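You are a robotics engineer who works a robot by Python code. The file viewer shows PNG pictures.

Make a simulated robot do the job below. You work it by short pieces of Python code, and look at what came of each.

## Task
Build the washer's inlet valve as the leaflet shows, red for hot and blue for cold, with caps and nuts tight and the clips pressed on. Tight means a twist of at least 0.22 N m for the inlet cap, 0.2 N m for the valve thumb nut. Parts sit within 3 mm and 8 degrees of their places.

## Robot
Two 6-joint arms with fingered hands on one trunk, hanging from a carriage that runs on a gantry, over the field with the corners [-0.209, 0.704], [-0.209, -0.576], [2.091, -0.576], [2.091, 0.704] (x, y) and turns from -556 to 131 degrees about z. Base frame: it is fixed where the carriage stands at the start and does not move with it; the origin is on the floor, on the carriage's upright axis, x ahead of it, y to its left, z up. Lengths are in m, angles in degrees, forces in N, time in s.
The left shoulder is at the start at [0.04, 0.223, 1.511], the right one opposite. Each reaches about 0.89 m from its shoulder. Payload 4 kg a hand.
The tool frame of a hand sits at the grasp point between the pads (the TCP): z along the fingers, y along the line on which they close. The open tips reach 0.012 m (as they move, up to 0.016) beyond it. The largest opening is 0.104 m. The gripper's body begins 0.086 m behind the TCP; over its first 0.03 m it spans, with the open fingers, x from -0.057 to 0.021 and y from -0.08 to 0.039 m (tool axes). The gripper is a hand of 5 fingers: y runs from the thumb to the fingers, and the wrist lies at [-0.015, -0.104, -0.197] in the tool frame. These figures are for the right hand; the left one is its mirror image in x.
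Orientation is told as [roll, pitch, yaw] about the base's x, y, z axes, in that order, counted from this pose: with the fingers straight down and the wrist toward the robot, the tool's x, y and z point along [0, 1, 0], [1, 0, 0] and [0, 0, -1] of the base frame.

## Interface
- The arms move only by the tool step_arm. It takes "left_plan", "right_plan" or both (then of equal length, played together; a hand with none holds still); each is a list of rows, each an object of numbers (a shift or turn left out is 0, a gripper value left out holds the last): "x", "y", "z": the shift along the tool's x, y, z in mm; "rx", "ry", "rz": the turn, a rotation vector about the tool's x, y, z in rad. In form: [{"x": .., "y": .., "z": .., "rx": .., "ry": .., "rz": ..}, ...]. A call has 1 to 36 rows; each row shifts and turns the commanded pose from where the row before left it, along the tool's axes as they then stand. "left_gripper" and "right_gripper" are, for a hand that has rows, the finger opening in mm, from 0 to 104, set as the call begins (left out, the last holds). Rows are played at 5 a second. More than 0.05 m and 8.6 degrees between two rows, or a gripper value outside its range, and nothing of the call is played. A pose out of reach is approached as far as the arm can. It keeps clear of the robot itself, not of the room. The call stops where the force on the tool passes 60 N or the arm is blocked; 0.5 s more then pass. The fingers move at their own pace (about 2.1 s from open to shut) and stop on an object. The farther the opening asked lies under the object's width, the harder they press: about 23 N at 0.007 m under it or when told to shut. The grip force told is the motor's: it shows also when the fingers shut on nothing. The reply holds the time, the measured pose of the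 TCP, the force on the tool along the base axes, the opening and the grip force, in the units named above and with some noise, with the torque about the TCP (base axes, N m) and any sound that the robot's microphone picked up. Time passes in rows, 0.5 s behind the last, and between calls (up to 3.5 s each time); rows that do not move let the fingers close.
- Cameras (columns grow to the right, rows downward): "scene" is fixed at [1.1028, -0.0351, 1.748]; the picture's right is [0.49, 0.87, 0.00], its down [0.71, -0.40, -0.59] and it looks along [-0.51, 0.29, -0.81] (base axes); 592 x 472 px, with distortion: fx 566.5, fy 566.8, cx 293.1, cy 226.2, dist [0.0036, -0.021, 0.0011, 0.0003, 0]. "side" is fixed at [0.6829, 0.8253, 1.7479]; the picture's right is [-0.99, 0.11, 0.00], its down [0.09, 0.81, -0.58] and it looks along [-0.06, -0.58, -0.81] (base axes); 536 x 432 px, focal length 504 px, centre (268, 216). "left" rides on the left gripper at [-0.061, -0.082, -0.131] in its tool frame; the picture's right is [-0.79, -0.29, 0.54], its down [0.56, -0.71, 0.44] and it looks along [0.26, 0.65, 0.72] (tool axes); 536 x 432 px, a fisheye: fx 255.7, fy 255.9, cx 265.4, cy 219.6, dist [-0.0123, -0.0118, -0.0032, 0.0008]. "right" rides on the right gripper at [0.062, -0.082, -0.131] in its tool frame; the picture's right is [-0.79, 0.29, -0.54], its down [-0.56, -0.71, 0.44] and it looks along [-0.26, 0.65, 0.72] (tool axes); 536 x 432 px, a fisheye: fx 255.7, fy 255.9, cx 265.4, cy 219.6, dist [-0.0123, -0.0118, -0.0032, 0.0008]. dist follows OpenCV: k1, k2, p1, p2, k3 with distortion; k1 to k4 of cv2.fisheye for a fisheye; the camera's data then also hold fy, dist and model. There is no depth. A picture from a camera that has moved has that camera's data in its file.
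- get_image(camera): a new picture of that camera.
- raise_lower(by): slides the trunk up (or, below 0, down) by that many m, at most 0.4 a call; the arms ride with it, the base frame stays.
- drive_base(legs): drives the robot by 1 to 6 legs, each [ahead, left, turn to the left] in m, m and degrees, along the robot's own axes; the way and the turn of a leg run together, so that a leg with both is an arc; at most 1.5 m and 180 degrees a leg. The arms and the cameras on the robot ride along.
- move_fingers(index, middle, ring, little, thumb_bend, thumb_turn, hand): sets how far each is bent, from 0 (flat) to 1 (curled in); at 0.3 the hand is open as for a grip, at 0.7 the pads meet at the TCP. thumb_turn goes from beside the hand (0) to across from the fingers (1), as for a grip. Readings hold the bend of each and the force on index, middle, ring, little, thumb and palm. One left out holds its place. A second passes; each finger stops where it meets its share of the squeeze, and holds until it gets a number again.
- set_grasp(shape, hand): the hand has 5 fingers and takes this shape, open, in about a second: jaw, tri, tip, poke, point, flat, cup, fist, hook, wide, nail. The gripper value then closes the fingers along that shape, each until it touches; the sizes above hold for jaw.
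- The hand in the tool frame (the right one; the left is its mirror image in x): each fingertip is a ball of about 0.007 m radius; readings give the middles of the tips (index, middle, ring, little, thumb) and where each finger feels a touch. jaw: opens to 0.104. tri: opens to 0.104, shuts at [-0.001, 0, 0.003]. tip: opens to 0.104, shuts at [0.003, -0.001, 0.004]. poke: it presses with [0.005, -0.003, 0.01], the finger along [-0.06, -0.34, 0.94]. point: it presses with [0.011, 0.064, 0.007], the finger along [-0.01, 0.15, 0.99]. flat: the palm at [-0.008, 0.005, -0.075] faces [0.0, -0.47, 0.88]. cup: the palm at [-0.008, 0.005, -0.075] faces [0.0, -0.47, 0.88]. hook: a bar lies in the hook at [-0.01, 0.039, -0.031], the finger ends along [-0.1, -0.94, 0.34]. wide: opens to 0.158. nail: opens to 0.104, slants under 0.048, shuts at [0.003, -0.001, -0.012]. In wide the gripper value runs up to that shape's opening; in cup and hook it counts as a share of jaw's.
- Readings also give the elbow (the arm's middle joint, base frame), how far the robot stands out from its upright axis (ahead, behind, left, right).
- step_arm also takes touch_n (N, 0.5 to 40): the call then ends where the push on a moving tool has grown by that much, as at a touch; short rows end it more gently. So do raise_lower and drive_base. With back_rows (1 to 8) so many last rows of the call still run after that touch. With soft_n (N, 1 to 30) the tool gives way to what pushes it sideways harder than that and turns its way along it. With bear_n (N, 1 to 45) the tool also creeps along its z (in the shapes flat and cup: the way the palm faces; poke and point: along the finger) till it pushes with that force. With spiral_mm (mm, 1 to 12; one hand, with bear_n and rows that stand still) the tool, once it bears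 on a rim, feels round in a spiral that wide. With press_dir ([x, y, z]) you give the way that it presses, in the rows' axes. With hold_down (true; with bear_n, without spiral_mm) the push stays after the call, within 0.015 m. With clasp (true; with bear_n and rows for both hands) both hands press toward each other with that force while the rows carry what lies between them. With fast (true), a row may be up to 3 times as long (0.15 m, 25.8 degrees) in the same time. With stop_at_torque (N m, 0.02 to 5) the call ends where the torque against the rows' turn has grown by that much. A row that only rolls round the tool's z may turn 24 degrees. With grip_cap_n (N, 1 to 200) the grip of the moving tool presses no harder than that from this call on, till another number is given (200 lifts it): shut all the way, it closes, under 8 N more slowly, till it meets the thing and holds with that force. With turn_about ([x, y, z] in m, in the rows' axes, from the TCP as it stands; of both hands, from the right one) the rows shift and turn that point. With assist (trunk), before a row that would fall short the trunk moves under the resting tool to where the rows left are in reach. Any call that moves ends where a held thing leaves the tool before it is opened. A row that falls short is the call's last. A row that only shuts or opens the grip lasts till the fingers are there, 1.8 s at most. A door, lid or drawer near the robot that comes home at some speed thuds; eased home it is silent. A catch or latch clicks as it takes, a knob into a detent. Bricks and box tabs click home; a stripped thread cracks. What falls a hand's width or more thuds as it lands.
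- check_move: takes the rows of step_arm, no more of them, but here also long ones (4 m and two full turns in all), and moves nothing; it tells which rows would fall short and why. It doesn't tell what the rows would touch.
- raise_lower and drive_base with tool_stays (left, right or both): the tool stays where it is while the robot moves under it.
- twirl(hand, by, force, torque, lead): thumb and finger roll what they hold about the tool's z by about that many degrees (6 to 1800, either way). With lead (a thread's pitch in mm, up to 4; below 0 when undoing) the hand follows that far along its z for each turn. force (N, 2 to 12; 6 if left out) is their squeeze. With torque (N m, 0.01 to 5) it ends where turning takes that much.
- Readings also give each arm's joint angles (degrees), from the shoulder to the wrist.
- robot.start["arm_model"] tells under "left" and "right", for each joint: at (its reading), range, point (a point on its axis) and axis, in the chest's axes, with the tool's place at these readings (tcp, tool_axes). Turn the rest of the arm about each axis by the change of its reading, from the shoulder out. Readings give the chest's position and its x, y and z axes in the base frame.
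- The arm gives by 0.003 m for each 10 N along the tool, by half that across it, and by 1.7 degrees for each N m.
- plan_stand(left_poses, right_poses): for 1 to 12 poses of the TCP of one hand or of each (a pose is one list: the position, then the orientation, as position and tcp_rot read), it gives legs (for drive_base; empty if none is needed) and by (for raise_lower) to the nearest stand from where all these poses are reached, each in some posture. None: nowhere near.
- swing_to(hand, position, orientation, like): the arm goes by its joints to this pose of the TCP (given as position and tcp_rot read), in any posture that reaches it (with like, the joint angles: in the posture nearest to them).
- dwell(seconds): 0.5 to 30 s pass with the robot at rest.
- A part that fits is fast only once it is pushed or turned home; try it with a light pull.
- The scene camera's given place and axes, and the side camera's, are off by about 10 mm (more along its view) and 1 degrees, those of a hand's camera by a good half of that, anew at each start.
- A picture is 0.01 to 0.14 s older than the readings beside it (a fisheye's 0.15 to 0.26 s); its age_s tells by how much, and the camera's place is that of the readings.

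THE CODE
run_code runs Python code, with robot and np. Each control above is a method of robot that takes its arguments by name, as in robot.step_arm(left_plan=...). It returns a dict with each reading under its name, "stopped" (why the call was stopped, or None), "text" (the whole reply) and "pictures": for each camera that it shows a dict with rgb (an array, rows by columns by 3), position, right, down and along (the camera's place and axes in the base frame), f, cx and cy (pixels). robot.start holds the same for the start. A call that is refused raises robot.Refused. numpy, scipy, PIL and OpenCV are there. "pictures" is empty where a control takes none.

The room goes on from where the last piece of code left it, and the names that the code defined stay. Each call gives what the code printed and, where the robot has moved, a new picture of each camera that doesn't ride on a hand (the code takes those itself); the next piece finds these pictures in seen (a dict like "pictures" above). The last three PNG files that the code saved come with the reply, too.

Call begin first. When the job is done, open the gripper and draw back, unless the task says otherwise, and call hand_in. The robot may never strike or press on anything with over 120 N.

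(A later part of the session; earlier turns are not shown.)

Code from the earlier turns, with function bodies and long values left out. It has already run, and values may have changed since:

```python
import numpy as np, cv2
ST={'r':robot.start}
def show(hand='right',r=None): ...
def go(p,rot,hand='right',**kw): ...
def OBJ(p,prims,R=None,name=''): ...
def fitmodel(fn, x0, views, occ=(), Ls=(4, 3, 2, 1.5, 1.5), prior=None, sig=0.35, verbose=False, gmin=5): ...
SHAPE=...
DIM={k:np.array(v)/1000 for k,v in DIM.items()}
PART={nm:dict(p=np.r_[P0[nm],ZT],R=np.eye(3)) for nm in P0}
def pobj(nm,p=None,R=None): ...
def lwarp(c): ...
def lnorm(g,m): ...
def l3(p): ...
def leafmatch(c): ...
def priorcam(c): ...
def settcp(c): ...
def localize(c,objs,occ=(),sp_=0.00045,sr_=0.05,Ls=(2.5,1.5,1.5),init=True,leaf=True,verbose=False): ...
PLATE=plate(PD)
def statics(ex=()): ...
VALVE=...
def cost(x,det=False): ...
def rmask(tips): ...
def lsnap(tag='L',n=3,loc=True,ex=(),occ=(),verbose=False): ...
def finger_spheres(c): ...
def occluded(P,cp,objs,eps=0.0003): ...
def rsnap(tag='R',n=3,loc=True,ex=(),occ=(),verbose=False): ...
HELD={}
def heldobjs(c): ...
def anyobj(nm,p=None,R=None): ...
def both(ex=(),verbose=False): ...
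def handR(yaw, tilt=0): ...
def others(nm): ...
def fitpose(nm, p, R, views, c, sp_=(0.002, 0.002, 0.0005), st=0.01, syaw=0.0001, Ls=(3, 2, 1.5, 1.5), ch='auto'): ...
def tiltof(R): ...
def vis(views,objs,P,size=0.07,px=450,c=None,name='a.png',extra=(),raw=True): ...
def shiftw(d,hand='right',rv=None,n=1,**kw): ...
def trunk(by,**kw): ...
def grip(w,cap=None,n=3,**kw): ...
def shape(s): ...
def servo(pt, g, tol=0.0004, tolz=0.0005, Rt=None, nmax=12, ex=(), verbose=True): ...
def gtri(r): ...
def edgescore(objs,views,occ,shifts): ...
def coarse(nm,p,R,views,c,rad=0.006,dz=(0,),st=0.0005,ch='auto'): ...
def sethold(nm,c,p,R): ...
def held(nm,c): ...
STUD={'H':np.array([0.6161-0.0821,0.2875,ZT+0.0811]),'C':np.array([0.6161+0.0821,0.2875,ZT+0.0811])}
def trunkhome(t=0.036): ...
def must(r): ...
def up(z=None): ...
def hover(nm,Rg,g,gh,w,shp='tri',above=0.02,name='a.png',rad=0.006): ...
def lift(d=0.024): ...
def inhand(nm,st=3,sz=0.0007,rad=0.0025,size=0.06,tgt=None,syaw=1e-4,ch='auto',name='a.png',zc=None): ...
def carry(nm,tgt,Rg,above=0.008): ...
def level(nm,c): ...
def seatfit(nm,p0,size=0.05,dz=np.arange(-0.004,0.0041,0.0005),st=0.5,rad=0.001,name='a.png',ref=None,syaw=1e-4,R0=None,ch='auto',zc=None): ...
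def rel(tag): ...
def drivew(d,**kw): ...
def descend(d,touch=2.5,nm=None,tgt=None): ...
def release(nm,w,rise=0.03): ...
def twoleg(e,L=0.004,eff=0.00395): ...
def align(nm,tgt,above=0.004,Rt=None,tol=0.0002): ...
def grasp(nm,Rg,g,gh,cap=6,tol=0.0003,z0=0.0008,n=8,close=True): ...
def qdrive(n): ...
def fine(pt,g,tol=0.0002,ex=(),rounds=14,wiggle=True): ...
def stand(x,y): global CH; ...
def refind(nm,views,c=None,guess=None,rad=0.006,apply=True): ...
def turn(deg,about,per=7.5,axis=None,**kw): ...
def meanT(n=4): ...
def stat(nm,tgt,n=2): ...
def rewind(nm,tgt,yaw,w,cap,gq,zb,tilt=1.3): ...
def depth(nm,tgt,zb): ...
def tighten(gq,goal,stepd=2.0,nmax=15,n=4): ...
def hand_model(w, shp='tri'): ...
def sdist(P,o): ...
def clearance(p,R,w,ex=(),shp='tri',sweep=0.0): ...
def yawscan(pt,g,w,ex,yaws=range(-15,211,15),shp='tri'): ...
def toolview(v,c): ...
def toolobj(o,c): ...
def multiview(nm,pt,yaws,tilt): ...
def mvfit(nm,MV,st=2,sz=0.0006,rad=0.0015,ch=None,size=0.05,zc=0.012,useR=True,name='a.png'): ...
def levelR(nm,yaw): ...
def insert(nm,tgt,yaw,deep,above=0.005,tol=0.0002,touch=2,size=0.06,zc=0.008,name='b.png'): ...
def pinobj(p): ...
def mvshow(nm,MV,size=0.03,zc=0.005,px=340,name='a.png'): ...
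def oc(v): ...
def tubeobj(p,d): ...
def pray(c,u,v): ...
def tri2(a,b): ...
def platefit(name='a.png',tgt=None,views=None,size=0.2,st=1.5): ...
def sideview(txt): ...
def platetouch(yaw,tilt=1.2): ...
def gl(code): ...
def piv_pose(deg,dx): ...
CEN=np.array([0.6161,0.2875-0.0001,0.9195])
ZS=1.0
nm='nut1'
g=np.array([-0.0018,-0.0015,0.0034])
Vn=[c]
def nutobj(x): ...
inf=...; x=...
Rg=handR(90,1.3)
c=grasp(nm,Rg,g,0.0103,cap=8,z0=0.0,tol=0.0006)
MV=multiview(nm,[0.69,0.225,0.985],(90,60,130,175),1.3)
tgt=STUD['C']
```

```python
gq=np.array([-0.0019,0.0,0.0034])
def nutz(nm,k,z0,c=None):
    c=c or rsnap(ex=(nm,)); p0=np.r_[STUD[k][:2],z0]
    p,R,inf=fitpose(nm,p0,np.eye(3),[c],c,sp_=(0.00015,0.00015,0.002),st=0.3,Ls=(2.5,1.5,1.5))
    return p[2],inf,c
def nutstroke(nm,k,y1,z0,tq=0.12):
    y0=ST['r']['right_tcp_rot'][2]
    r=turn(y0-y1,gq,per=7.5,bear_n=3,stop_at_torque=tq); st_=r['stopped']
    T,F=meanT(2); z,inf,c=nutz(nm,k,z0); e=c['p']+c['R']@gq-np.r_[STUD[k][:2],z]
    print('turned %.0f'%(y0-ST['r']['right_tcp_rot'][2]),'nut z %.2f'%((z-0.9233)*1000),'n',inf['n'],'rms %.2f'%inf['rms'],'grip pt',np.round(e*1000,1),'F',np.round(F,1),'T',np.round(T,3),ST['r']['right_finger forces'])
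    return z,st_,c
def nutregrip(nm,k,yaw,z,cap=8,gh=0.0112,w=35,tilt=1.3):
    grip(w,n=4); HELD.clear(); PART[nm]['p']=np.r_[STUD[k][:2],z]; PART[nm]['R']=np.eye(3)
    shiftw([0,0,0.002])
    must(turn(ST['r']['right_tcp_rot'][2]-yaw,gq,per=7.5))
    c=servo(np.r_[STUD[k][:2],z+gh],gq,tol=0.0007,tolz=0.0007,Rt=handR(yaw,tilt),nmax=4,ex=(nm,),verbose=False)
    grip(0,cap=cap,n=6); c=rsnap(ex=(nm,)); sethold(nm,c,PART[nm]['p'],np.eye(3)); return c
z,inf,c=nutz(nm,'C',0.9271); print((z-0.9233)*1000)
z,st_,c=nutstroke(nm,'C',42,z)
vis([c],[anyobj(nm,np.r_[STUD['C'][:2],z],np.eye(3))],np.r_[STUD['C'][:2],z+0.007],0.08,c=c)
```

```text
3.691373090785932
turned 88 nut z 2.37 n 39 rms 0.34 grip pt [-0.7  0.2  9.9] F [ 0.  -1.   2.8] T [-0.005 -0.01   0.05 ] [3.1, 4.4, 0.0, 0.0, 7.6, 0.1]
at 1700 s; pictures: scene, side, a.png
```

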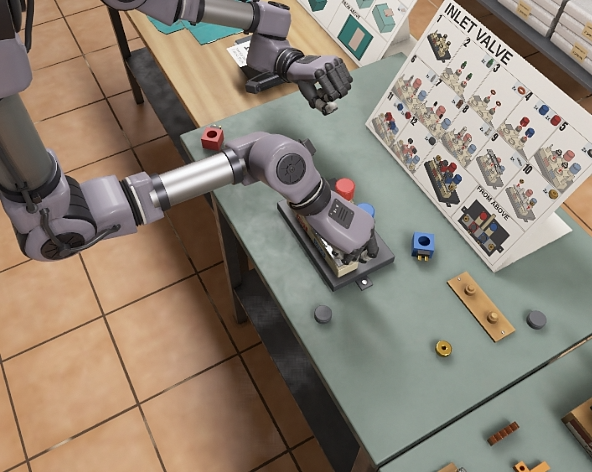

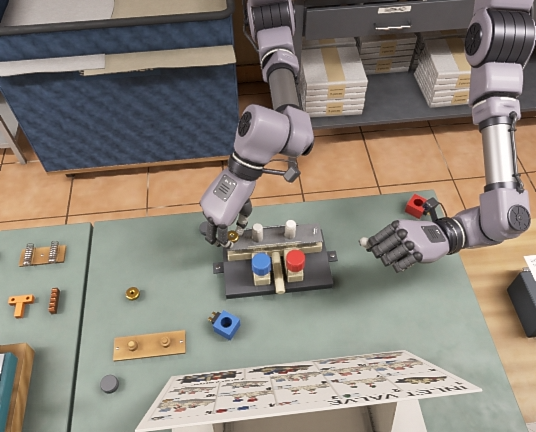

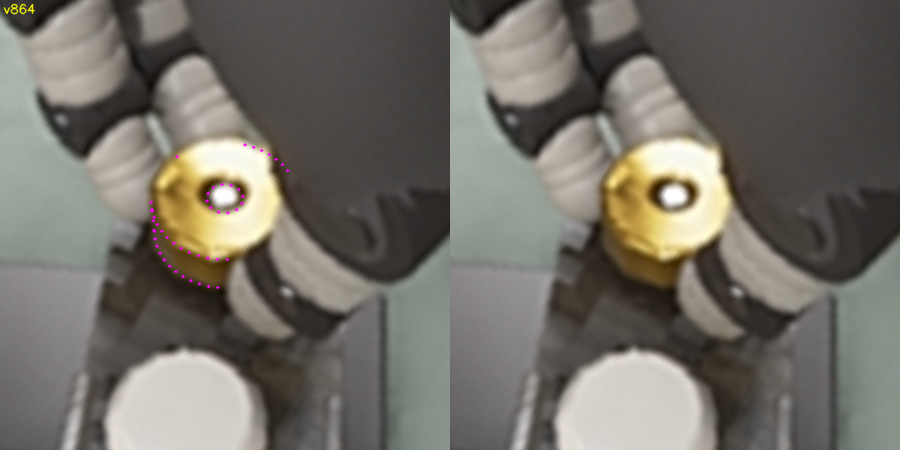

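```python
z=0.9233+0.0031
for i in range(5):
    c=nutregrip(nm,'C',128,z); z1,inf,c=nutz(nm,'C',z,c); print(' at regrip z %.2f'%((z1-0.9233)*1000),inf['n'],'hand %.2f'%(((c['p']+c['R']@gq)[2]-0.9233)*1000))
    z2,st_,c=nutstroke(nm,'C',42,z1); z=0.5*(z1-0.0004)+0.5*(z2+0.0003)
    if st_: break
vis([c],[anyobj(nm,np.r_[STUD['C'][:2],z],np.eye(3))],np.r_[STUD['C'][:2],z+0.007],0.08,c=c)
```

```text
at regrip z 3.45 38 hand 15.17
turned 87 nut z 2.33 n 30 rms 0.44 grip pt [-1.   0.8 12.4] F [-0.  -0.5  2.8] T [-0.005 -0.02   0.03 ] [4.2, 3.7, 0.0, 0.0, 7.5, 0.0]
 at regrip z 3.00 42 hand 14.04
turned 86 nut z 1.93 n 37 rms 0.51 grip pt [-0.   0.6 11.6] F [-0.4 -1.1  2.7] T [-0.02  0.    0.03] [6.3, 4.0, 0.0, 0.0, 9.4, 0.1]
 at regrip z 2.93 43 hand 13.06
turned 86 nut z 1.94 n 40 rms 0.42 grip pt [ 0.1  0.4 10.5] F [ 1.2 -1.9  2.5] T [0.   0.03 0.03] [4.0, 3.3, 0.0, 0.0, 6.9, 0.0]
 at regrip z 2.64 40 hand 13.33
turned 86 nut z 1.77 n 39 rms 0.38 grip pt [-0.4  0.5 11.2] F [ 0.6 -2.2  2.5] T [-0.02  -0.02   0.025] [4.6, 3.7, 0.0, 0.0, 8.3, 0.0]
 at regrip z 2.34 40 hand 12.56
turned 86 nut z 1.32 n 33 rms 0.43 grip pt [-0.5  2.  10.3] F [1.1 0.4 3.2] T [ 0.005 -0.015  0.015] [4.5, 4.6, 0.0, 0.0, 6.9, 0.1]
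at 1775 s; pictures: scene, side, a.png
```

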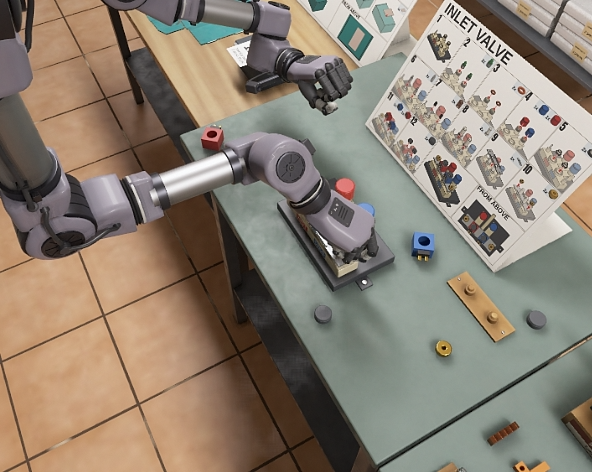

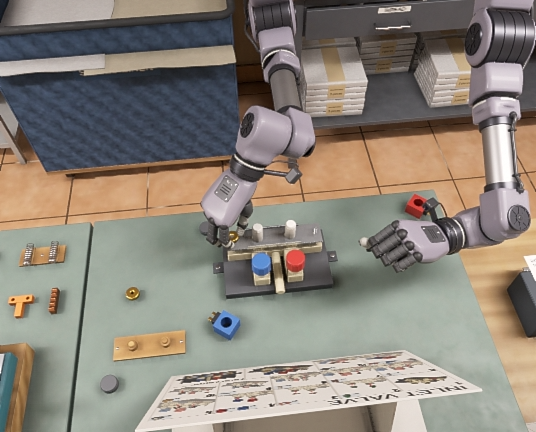

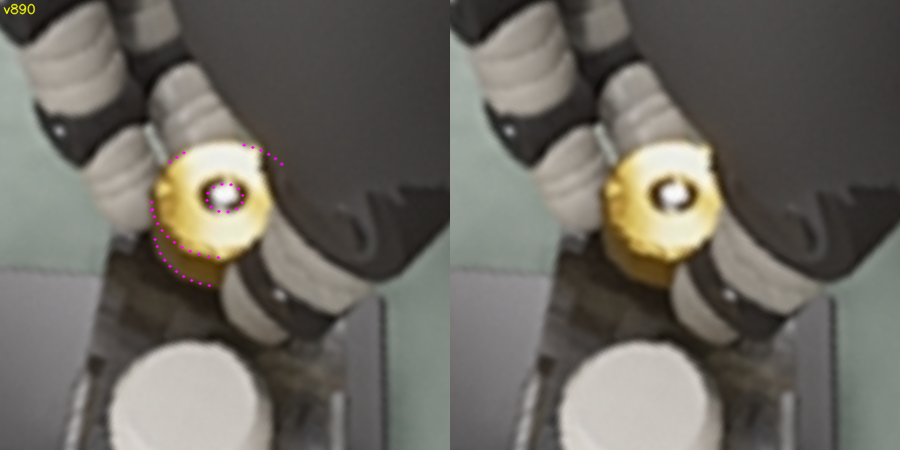

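```python
for i in range(6):
    c=nutregrip(nm,'C',128,z); z1,inf,c=nutz(nm,'C',z,c); print(' at regrip z %.2f'%((z1-0.9233)*1000),inf['n'],'hand %.2f'%(((c['p']+c['R']@gq)[2]-0.9233)*1000))
    z2,st_,c=nutstroke(nm,'C',42,z1,tq=0.1); z=0.5*(z1-0.0003)+0.5*(z2+0.0006)
    if st_: break
vis([c],[anyobj(nm,np.r_[STUD['C'][:2],z],np.eye(3))],np.r_[STUD['C'][:2],z+0.007],0.08,c=c)
```

```text
at regrip z 2.06 41 hand 12.21
turned 86 nut z 1.35 n 37 rms 0.35 grip pt [ 0.3  0.8 10. ] F [-0.6 -0.4  2.3] T [-0.01   0.    -0.005] [4.4, 2.8, 0.1, 0.1, 7.1, 0.0]
 at regrip z 1.74 36 hand 12.72
turned 86 nut z 1.12 n 37 rms 0.42 grip pt [-0.6  1.4 10.9] F [0.5 0.5 2.6] T [ 0.    -0.015  0.04 ] [3.5, 4.6, 0.0, 0.0, 6.7, 0.0]
 at regrip z 1.58 41 hand 12.24
turned 86 nut z 0.80 n 35 rms 0.40 grip pt [-0.   0.7 10.9] F [-0.1 -1.1  2.7] T [-0.025  0.01   0.05 ] [4.1, 4.6, 0.0, 0.1, 7.8, 0.0]
 at regrip z 1.36 39 hand 11.93
turned 86 nut z 0.58 n 37 rms 0.37 grip pt [-0.2  0.5 10.8] F [ 1.3 -1.6  2.7] T [-0.025  0.02   0.025] [4.5, 4.4, 0.0, 0.1, 7.9, 0.1]
 at regrip z 1.17 40 hand 12.04
turned 86 nut z 0.34 n 39 rms 0.38 grip pt [ 0.6  0.7 11.1] F [ 1.5 -1.5  3.9] T [ 0.01  -0.015  0.055] [6.8, 2.8, 0.1, 0.0, 9.0, 0.0]
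 at regrip z 0.88 38 hand 12.15
turned 86 nut z 0.08 n 36 rms 0.38 grip pt [ 1.1  0.5 10.8] F [ 0.6 -3.7  2.8] T [-0.02  0.02  0.02] [2.4, 4.0, 0.0, 0.1, 7.9, 0.1]
at 1865 s; pictures: scene, side, a.png
```

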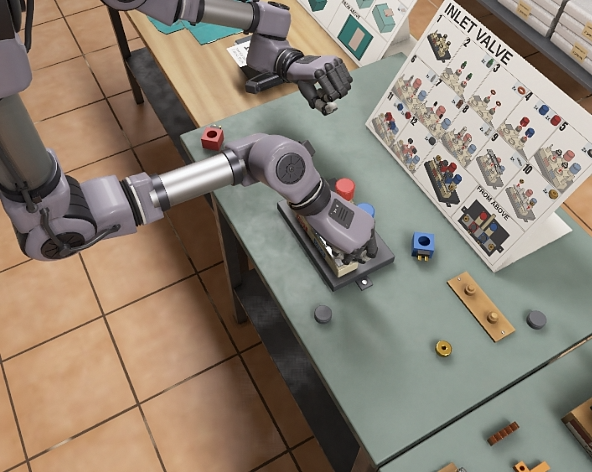

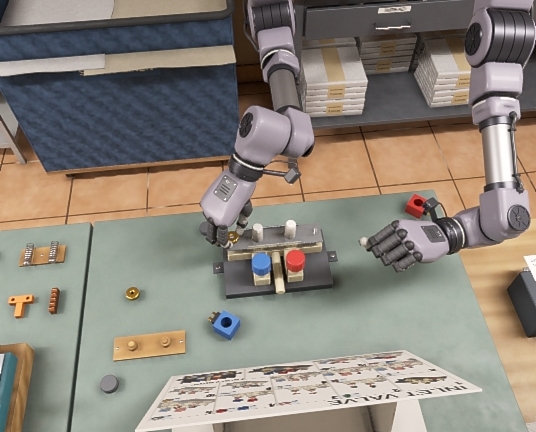

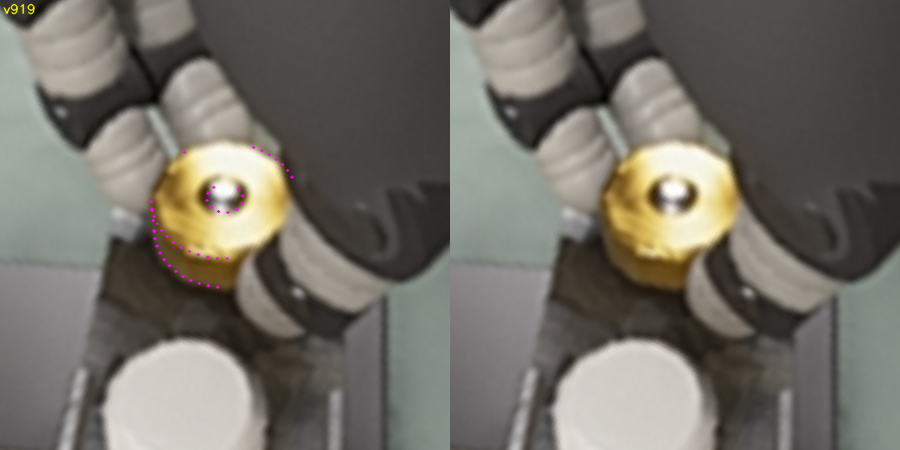

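```python
for i in range(6):
    c=nutregrip(nm,'C',128,z,cap=10); z1,inf,c=nutz(nm,'C',z,c); print(' at regrip z %.2f'%((z1-0.9233)*1000),inf['n'],'hand %.2f'%(((c['p']+c['R']@gq)[2]-0.9233)*1000))
    z2,st_,c=nutstroke(nm,'C',42,z1,tq=0.1); z=0.5*(z1-0.0003)+0.5*(z2+0.0006)
    if st_: break
vis([c],[anyobj(nm,np.r_[STUD['C'][:2],z],np.eye(3))],np.r_[STUD['C'][:2],z+0.007],0.08,c=c)
```

```text
at regrip z 0.57 39 hand 11.57
turned 86 nut z -0.05 n 34 rms 0.36 grip pt [-0.6  0.7 10.9] F [-2.2 -0.7  3. ] T [-0.01  0.02  0.02] [3.5, 4.8, 0.0, 0.0, 9.1, 0.0]
 at regrip z 0.31 36 hand 12.07
turned 86 nut z -0.47 n 33 rms 0.44 grip pt [-0.5  0.7 11.9] F [-0.2  0.4  3.3] T [0.005 0.02  0.045] [5.1, 4.7, 0.0, 0.0, 8.4, 0.1]
 at regrip z 0.09 33 hand 11.45
turned 86 nut z -0.77 n 27 rms 0.45 grip pt [-0.8  0.7 11.5] F [-0.6  1.3  2.4] T [ 0.01  -0.02   0.035] [5.8, 4.0, 0.0, 0.0, 8.7, 0.0]
 at regrip z -0.08 38 hand 10.47
turned 87 nut z -1.03 n 34 rms 0.35 grip pt [-0.4  0.9 10.7] F [ 0.5 -0.7  2.6] T [-0.005  0.03   0.03 ] [5.2, 4.4, 0.0, 0.0, 8.8, 0.1]
 at regrip z -0.52 38 hand 11.12
turned 86 nut z -1.03 n 29 rms 0.41 grip pt [-0.4  0.8 11.7] F [ 0.3 -0.8  3.1] T [-0.03   0.005  0.025] [5.6, 5.2, 0.0, 0.0, 9.7, 0.1]
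 at regrip z -0.83 40 hand 10.34
turned 86 nut z -0.85 n 37 rms 0.46 grip pt [-0.1 -0.1 11.3] F [ 0.  -1.7  2.6] T [-0.015  0.015  0.085] [5.8, 2.7, 0.1, 0.0, 10.2, 0.1]
at 1955 s; pictures: scene, side, a.png
```

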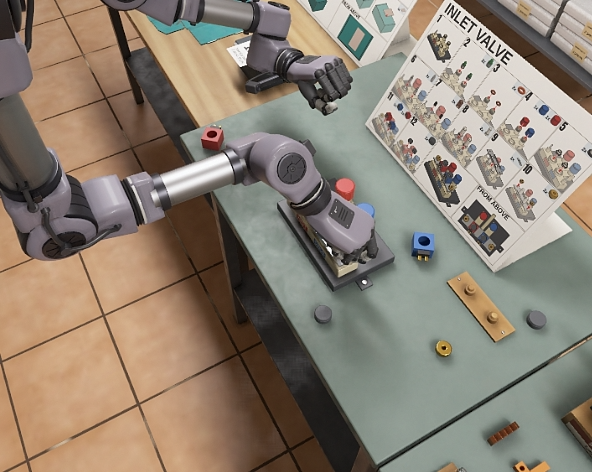

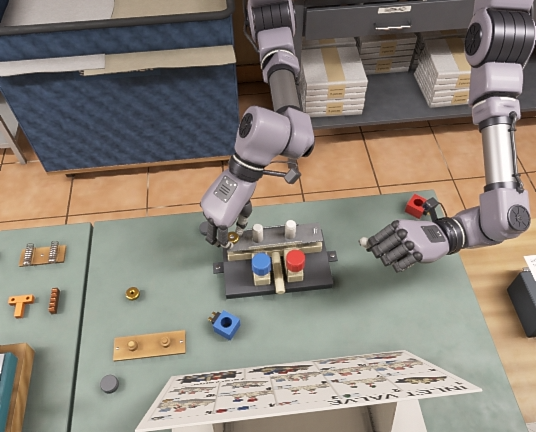

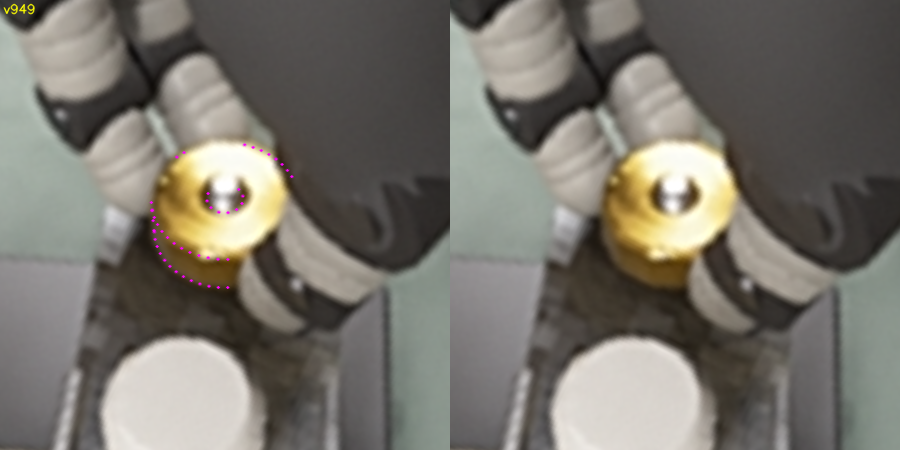

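```python
z=0.9233-0.0008
c=nutregrip(nm,'C',120,z,cap=20,gh=0.0106); z1,inf,c=nutz(nm,'C',z,c); print('z %.2f'%((z1-0.9233)*1000),'hand',np.round((c['p']+c['R']@gq-np.r_[STUD['C'][:2],z])*1000,1)); show()
tighten(gq,0.27,stepd=3.0,nmax=16,n=4)
```

```text
z -1.13 hand [-0.6 -0.9 10.7]
right p [0.6969, 0.2854, 0.938] rot [0.1, -1.3, 119.8] F [-1.0, -2.1, -0.9] T [-0.02, -0.01, -0.06] w 0.0158 gf 20.0 ff [8.9, 8.7, 0.0, 0.0, 17.6, 0.0] q [-11.3, 18.6, 0.0, 105.2, 35.8, -58.8, -29.1]
yaw 117.0 Tz 0.016 F [-1.8 -1.8  0.1] ff [9.0, 8.9, 0.0, 0.0, 17.7, 0.0]
yaw 113.9 Tz 0.058 F [-1.5 -2.7  0.5] ff [9.5, 9.2, 0.0, 0.0, 18.2, 0.1]
yaw 110.8 Tz 0.095 F [-1.5 -2.3  0.2] ff [9.2, 8.3, 0.1, 0.0, 16.8, 0.0]
yaw 107.8 Tz 0.103 F [-3.8 -1.7  0.4] ff [10.2, 8.9, 0.0, 0.0, 17.8, 0.0]
yaw 105.0 Tz 0.084 F [-2.2 -1.5  0.4] ff [10.5, 8.8, 0.1, 0.0, 17.8, 0.1]
yaw 101.9 Tz 0.034 F [-0.8  0.3  0.2] ff [9.3, 10.3, 0.0, 0.0, 17.6, 0.0]
yaw 98.8 Tz 0.045 F [-2.1 -1.9  0.2] ff [9.4, 9.0, 0.0, 0.0, 17.9, 0.0]
yaw 95.9 Tz 0.062 F [-2.4  1.2 -0. ] ff [9.9, 9.5, 0.1, 0.0, 16.1, 0.0]
yaw 92.9 Tz 0.049 F [0.  0.4 0.2] ff [9.2, 9.4, 0.1, 0.0, 16.5, 0.0]
yaw 89.8 Tz 0.072 F [-1.9 -1.1 -0.3] ff [9.0, 8.3, 0.1, 0.0, 16.6, 0.0]
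yaw 86.9 Tz 0.091 F [-3.  -0.5 -0.1] ff [9.9, 9.5, 0.0, 0.0, 18.3, 0.1]
yaw 83.9 Tz 0.129 F [-3.3 -0.7 -0. ] ff [9.7, 9.9, 0.0, 0.0, 17.2, 0.0]
yaw 81.2 Tz 0.103 F [-0.8  0.1 -0. ] ff [7.9, 11.1, 0.0, 0.1, 17.1, 0.0]
yaw 78.1 Tz 0.138 F [-0.3 -0.  -0. ] ff [7.9, 11.3, 0.0, 0.0, 17.2, 0.1]
yaw 75.0 Tz 0.142 F [-2.8  1.2  0.2] ff [9.3, 10.7, 0.0, 0.0, 17.2, 0.0]
yaw 72.0 Tz 0.194 F [-2.3  1.3 -0.1] ff [8.4, 11.4, 0.0, 0.1, 16.5, 0.0]
at 2015 s; pictures: scene, side
```

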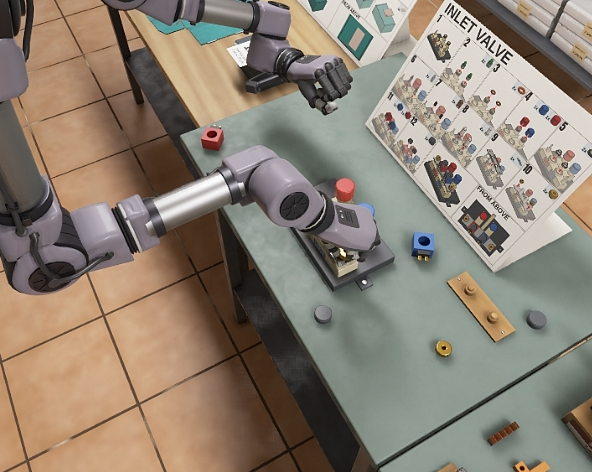

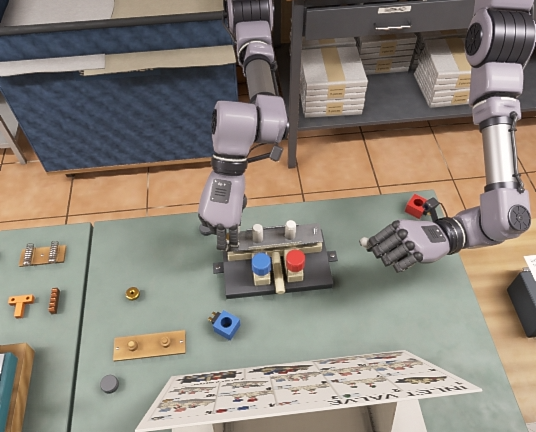

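```python
tighten(gq,0.28,stepd=2.0,nmax=13,n=4)
T,F=meanT(6); print(T,F); c=rsnap(); print(np.array(c['tips'])*1000)
vis([c],[anyobj(nm,np.r_[STUD['C'][:2],z],np.eye(3))],np.r_[STUD['C'][:2],z+0.007],0.08,c=c)
```

```text
yaw 70.3 Tz 0.181 F [-3.5  0.6 -0.1] ff [9.1, 9.1, 0.1, 0.0, 15.6, 0.1]
yaw 67.8 Tz 0.170 F [-4.2  0.3 -0.1] ff [8.9, 9.8, 0.1, 0.0, 17.2, 0.0]
yaw 66.2 Tz 0.181 F [-4.7  2.8 -0.1] ff [9.8, 11.2, 0.1, 0.0, 17.1, 0.0]
yaw 64.1 Tz 0.197 F [-4.2  0.6  0. ] ff [9.2, 11.1, 0.1, 0.1, 18.4, 0.0]
yaw 62.1 Tz 0.222 F [-4.5  0.8  0.2] ff [9.1, 11.1, 0.1, 0.1, 18.4, 0.0]
yaw 60.2 Tz 0.213 F [-5.5 -0.5  0.2] ff [8.5, 10.5, 0.2, 0.1, 18.8, 0.0]
yaw 57.8 Tz 0.118 F [-5.1  1.  -0.2] ff [8.2, 9.4, 0.1, 0.0, 17.5, 0.1]
yaw 56.4 Tz 0.147 F [-5.8  1.1  0.1] ff [8.3, 10.0, 0.0, 0.0, 18.0, 0.1]
yaw 53.9 Tz 0.178 F [-4.   2.7 -0. ] ff [8.3, 11.4, 0.0, 0.0, 17.4, 0.0]
yaw 52.2 Tz 0.147 F [-2.5  2.1 -0.1] ff [8.4, 11.3, 0.1, 0.0, 16.7, 0.0]
yaw 50.1 Tz 0.237 F [-2.7  2.7 -0. ] ff [9.5, 11.3, 0.1, 0.0, 16.9, 0.0]
yaw 48.4 Tz 0.239 F [-2.6  1.4  0. ] ff [9.0, 10.9, 0.0, 0.0, 17.3, 0.0]
yaw 46.3 Tz 0.222 F [-2.1  2.   0.1] ff [8.8, 11.8, 0.1, 0.0, 17.7, 0.1]
[0.0117 0.005  0.2117] [-2.3517  2.07   -0.0483]
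[[  7.7  11.3   2.9]
 [ -9.9  17.    3.3]
 [-26.6  -3.8 -66.2]
 [-42.4  -7.1 -70. ]
 [ -0.4 -17.7   1.9]]
at 2054 s; pictures: scene, side, a.png
```

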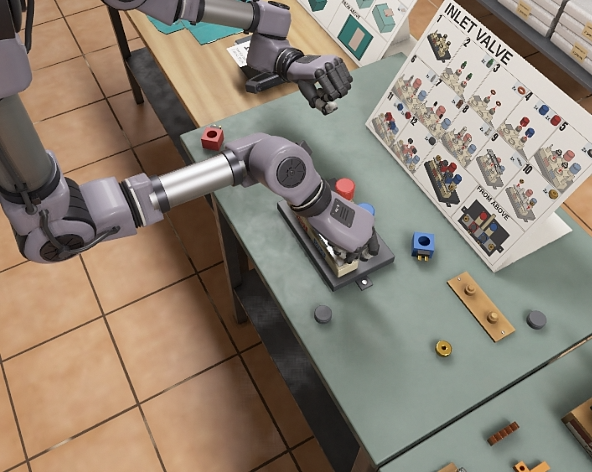

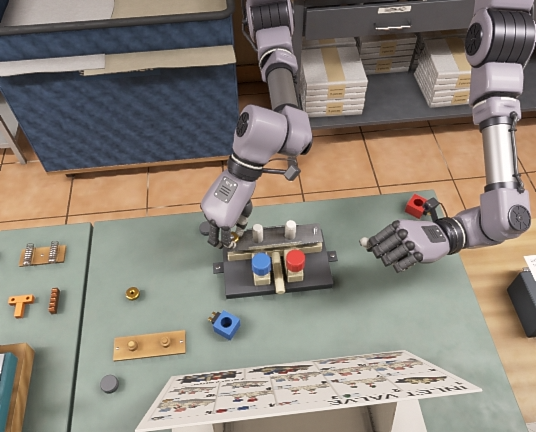

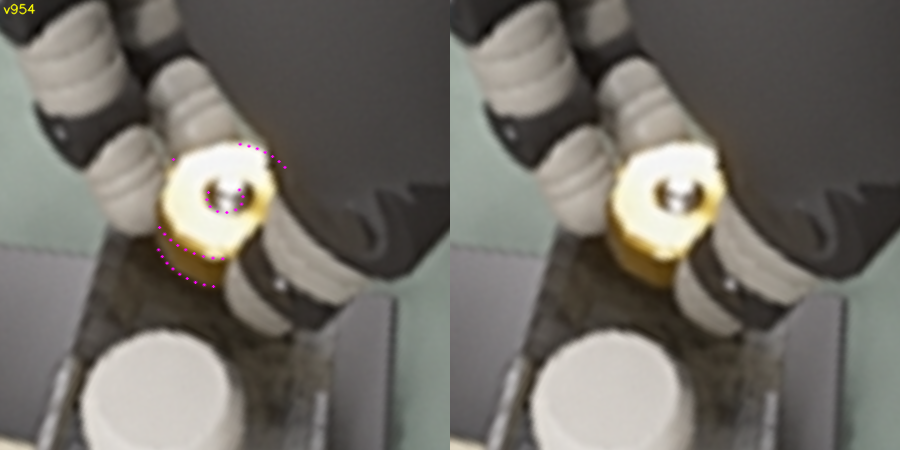

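```python
c=nutregrip(nm,'C',120,z,cap=24,gh=0.0104); show(); print(np.array(c['tips'])[[0,1,4]]*1000)
tighten(gq,0.29,stepd=3.0,nmax=18,n=3)
T,F=meanT(6); print(T,F); c=rsnap(); print(np.array(c['tips'])[[0,1,4]]*1000)
vis([c],[anyobj(nm,np.r_[STUD['C'][:2],z],np.eye(3))],np.r_[STUD['C'][:2],z+0.007],0.08,c=c)
```

```text
right p [0.6963, 0.2873, 0.936] rot [-0.2, -1.6, 120.0] F [-1.0, -2.1, 0.0] T [-0.05, -0.03, -0.04] w 0.0171 gf 23.6 ff [10.0, 10.8, 0.1, 0.0, 20.5, 0.0] q [-11.4, 18.6, 0.0, 105.2, 36.0, -58.3, -29.5]
[[  6.9  15.    4.3]
 [-10.3  13.8   2.6]
 [  1.1 -18.4   1.6]]
yaw 117.0 Tz -0.061 F [-2.8 -1.1  0. ] ff [11.2, 11.5, 0.0, 0.0, 21.0, 0.0]
yaw 113.9 Tz -0.040 F [-1.6 -3.1  0.4] ff [9.7, 11.2, 0.1, 0.0, 21.1, 0.0]
yaw 110.8 Tz 0.054 F [-0.7 -0.5  0.2] ff [6.9, 8.3, 0.0, 0.0, 13.0, 0.0]
yaw 107.9 Tz 0.106 F [-4.  -1.1  0.7] ff [9.9, 10.9, 0.0, 0.0, 18.0, 0.0]
yaw 105.3 Tz 0.142 F [-4.5 -2.5  1.7] ff [9.4, 10.6, 0.0, 0.0, 18.7, 0.1]
yaw 102.2 Tz 0.161 F [-3.5  0.2  0.1] ff [8.7, 12.7, 0.0, 0.1, 18.0, 0.0]
yaw 99.3 Tz 0.224 F [-5.2 -1.7 -0.1] ff [9.1, 12.5, 0.0, 0.0, 19.1, 0.0]
yaw 96.3 Tz 0.232 F [-4.8 -1.8  0.1] ff [8.3, 13.4, 0.0, 0.0, 20.2, 0.1]
yaw 93.2 Tz 0.207 F [-4.7 -2.5  1.6] ff [8.6, 13.0, 0.0, 0.1, 20.6, 0.0]
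yaw 90.5 Tz 0.241 F [-6.2 -0.6 -0.2] ff [9.1, 13.1, 0.0, 0.0, 19.9, 0.1]
yaw 87.3 Tz 0.268 F [-3.6 -0.8  0.5] ff [7.8, 14.4, 0.0, 0.1, 20.3, 0.1]
yaw 84.3 Tz 0.259 F [-5.6 -1.   0.2] ff [7.9, 13.9, 0.0, 0.1, 20.1, 0.0]
yaw 81.2 Tz 0.265 F [-5.2  1.2 -0.1] ff [8.5, 14.6, 0.0, 0.1, 19.6, 0.1]
yaw 78.3 Tz 0.277 F [-5.8 -1.3 -0.1] ff [8.6, 12.7, 0.1, 0.1, 20.1, 0.1]
yaw 75.3 Tz 0.276 F [-5.8  1.4  0.1] ff [7.9, 14.8, 0.0, 0.1, 19.7, 0.1]
yaw 72.4 Tz 0.291 F [-4.6  0.8  0.3] ff [7.5, 14.8, 0.1, 0.1, 19.8, 0.0]
[-0.0067  0.0167  0.3   ] [-4.1817  0.8217  0.0133]
[[  6.3  11.1   3.3]
 [-10.3  15.6   3.1]
 [ -0.2 -17.3   1.8]]
at 2108 s; pictures: scene, side, a.png
```

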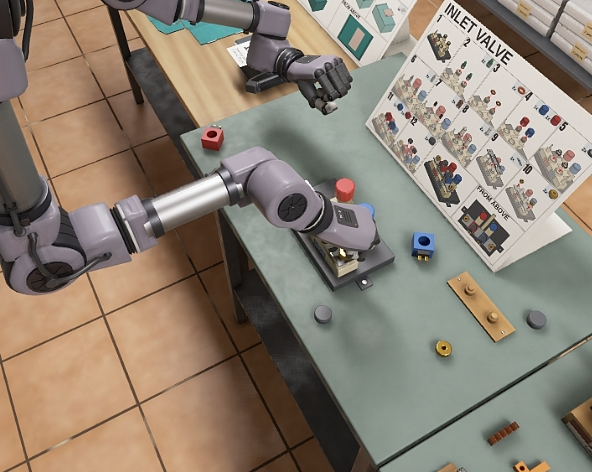

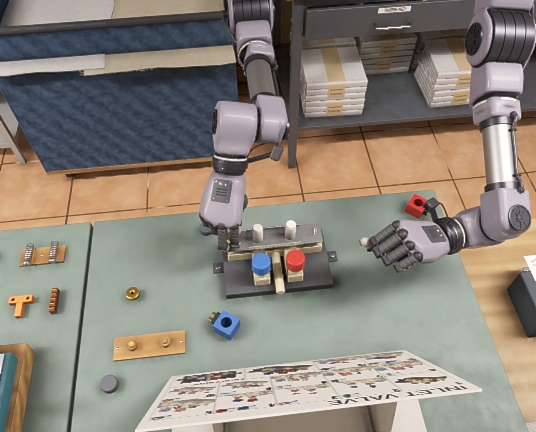

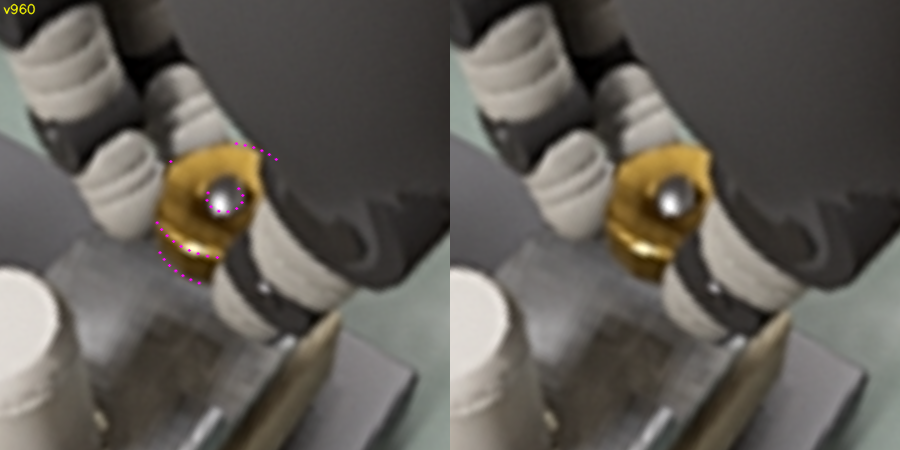

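```python
grip(38,n=5); HELD.clear(); PART[nm]['p']=np.r_[STUD['C'][:2],z]; PART[nm]['R']=np.eye(3)
must(shiftw([0,0,0.035])); trunkhome()
c,l=both(ex=(nm,)); z1,inf,c=nutz(nm,'C',z,c); print('nut z',(z1-0.9233)*1000,inf['n'])
vis([c,l],[pobj(nm),PLATE],PART[nm]['p']+[0,0,0.005],0.08,c=c,name='b.png')
nm='nut2'; Rg=handR(90,1.3); g=np.array([-0.0018,-0.0005,0.0034])
c,l,inf=hover(nm,Rg,g,0.0103,38,above=0.025)
```

```text
nut z -1.6791708388946835 80
nut2 at [0.9005 0.3527] moved [-0.92  0.01] n 71 rms 0.24
at 2119 s; pictures: scene, side, b.png, a.png
```

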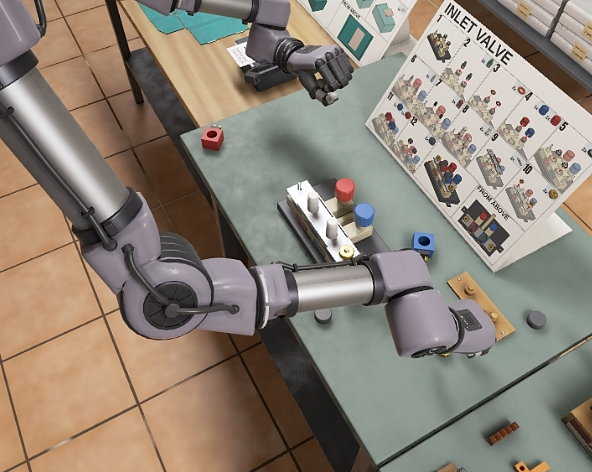

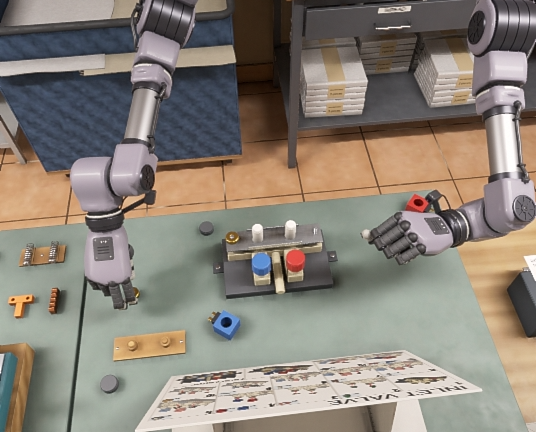

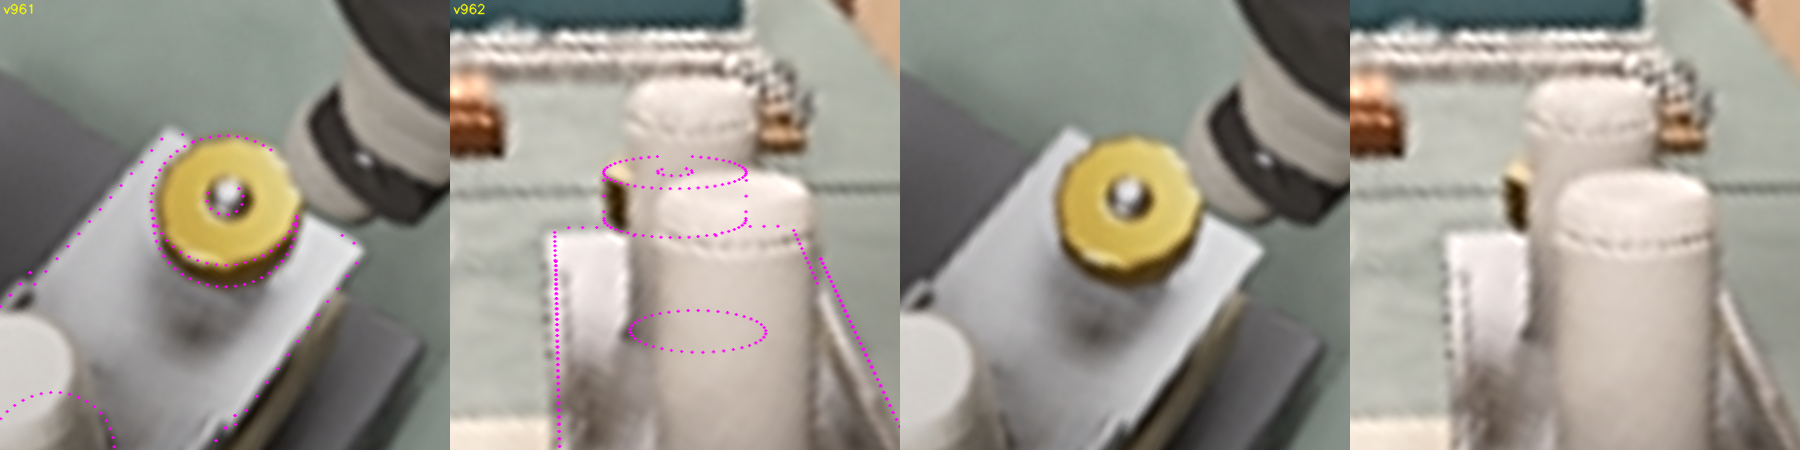

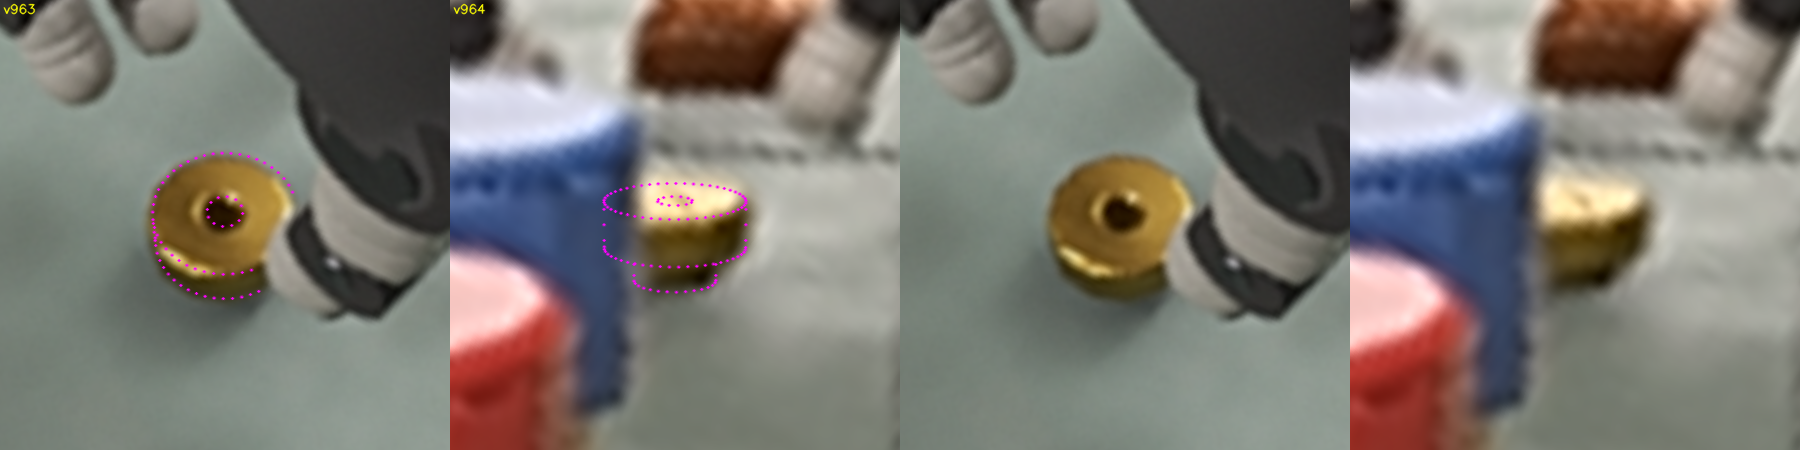

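```python
PART['nut1']['p'][2]=0.9219
refind(nm,[c],c,rad=0.002)
c=grasp(nm,Rg,g,0.0108,cap=8,z0=0.0,tol=0.0006); lift()
MV=multiview(nm,[0.69,0.225,0.985],(90,60,130,175),1.3); mvfit(nm,MV,size=0.05,zc=0.008,rad=0.0015)
must(go([0.69,0.25,ZS],handR(140,1.3))); stand(0.235,-0.125)
c,l=both(ex=('plate',)); p,R,inf=fitpose('plate',PLATE['p'],PLATE['R'],[c,l],c,sp_=(0.001,0.001,0.001),st=1,Ls=(2.5,1.5,1.2),syaw=1)
print((p-CEN)*1000,tiltof(R),np.degrees(np.arctan2(R[1,0],R[0,0])),inf['n'],inf['rms']); PLATE['p']=p; PLATE['R']=R
```

```text
nut2 at [0.9005 0.3527] moved [-0.92  0.01] n 71 rms 0.24
fine [[-1.03, 0.27], [-0.08, 0.46]] -> [-0.08  0.46 -3.09]
right p [0.8981, 0.3534, 0.8746] rot [-0.4, -1.2, 90.4] F [0.8, 0.5, -1.0] T [-0.02, -0.01, 0.01] w 0.0187 gf 5.6 ff [4.1, 1.8, 0.0, 0.1, 5.8, 0.0] q [8.7, 27.8, 0.0, 58.5, 44.9, -34.6, -25.0]
grasp pt err [-0.18  0.36 -0.22]
right p [0.8983, 0.3533, 1.0012] rot [-0.4, -1.2, 90.4] F [-0.1, -0.1, -1.0] T [0.04, -0.01, -0.01] w 0.0172 gf 5.9 ff [3.7, 1.7, 0.0, 0.0, 5.3, 0.0] q [-2.2, 39.1, 0.0, 88.3, 39.5, -48.4, -1.2]
tool pose [-0.59 -1.69 13.3 ] was [-1.55 -0.36 14.42] world tilt [1.1 1.3] sd [0.12 0.14 0.09 0.7  0.56] n 253 rms 0.39
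[0.0425 0.9204 0.4434] [-0.1  0.8] -0.06387285225395492 414 0.10179486934918863
at 2145 s; pictures: scene, side, a.png
```

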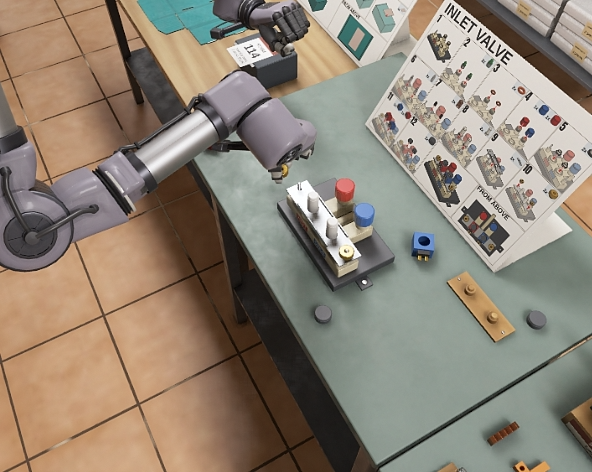

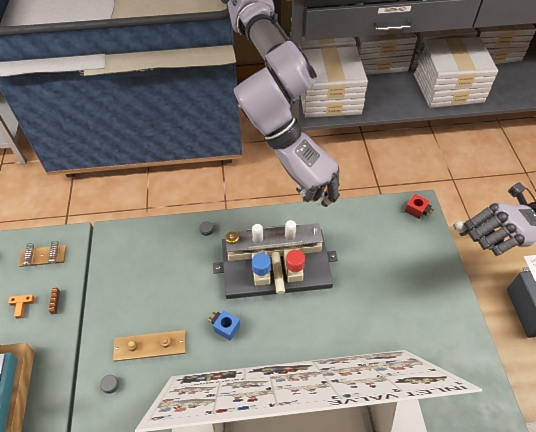

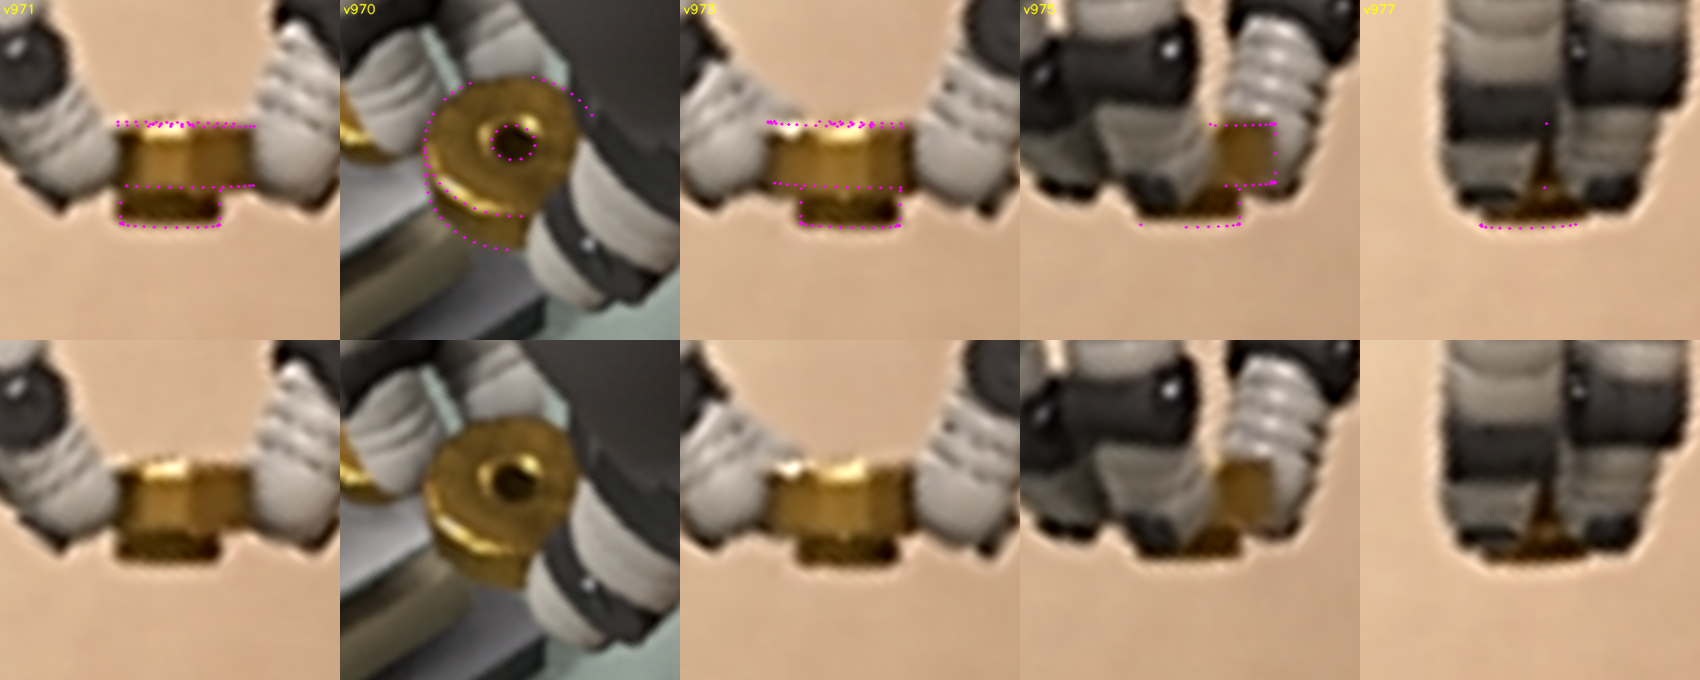

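```python
tgt=STUD['H']; insert(nm,tgt,145,0.017,touch=2.0,size=0.06,zc=0.0)
c=rsnap(); d=(held(nm,c)[0]-tgt)[2]
if d<-0.012:
    gq=np.array([-0.0008,-0.0015,0.0034]); z,inf,c=nutz(nm,'H',0.9271); print((z-0.9233)*1000)
    z2,st_,c=nutstroke(nm,'H',55,z)
    l=lsnap(ex=(nm,)); vis([c,l],[anyobj(nm,np.r_[STUD['H'][:2],z2],np.eye(3))],np.r_[STUD['H'][:2],z+0.005],0.06,c=c)
```

```text
rpy [ -1.4  -0.1 145. ]
fine [[-2.33, 2.01], [-4.3, 3.15], [0.37, 0.68], [0.5, 2.19], [0.41, 3.53], [0.95, -0.65], [0.08, -0.13]] -> [ 0.08 -0.13 -1.32]
STOPPED: the force on the tool changed by as much as was asked; the commanded pose is now the measured one
F [0.51, -0.28, 0.45] ff [3.9, 2.0, 0.0, 0.1, 5.8, 0.1] bottom-tgt [  0.15  -0.03 -14.39]
3.480596999682062
turned 90 nut z 3.45 n 46 rms 0.61 grip pt [-0.2 -0.4  9.8] F [ 1.8 -1.7  2. ] T [ 0.015 -0.015  0.03 ] [4.9, 3.0, 0.0, 0.0, 8.2, 0.1]
at 2162 s; pictures: scene, side, b.png, a.png
```

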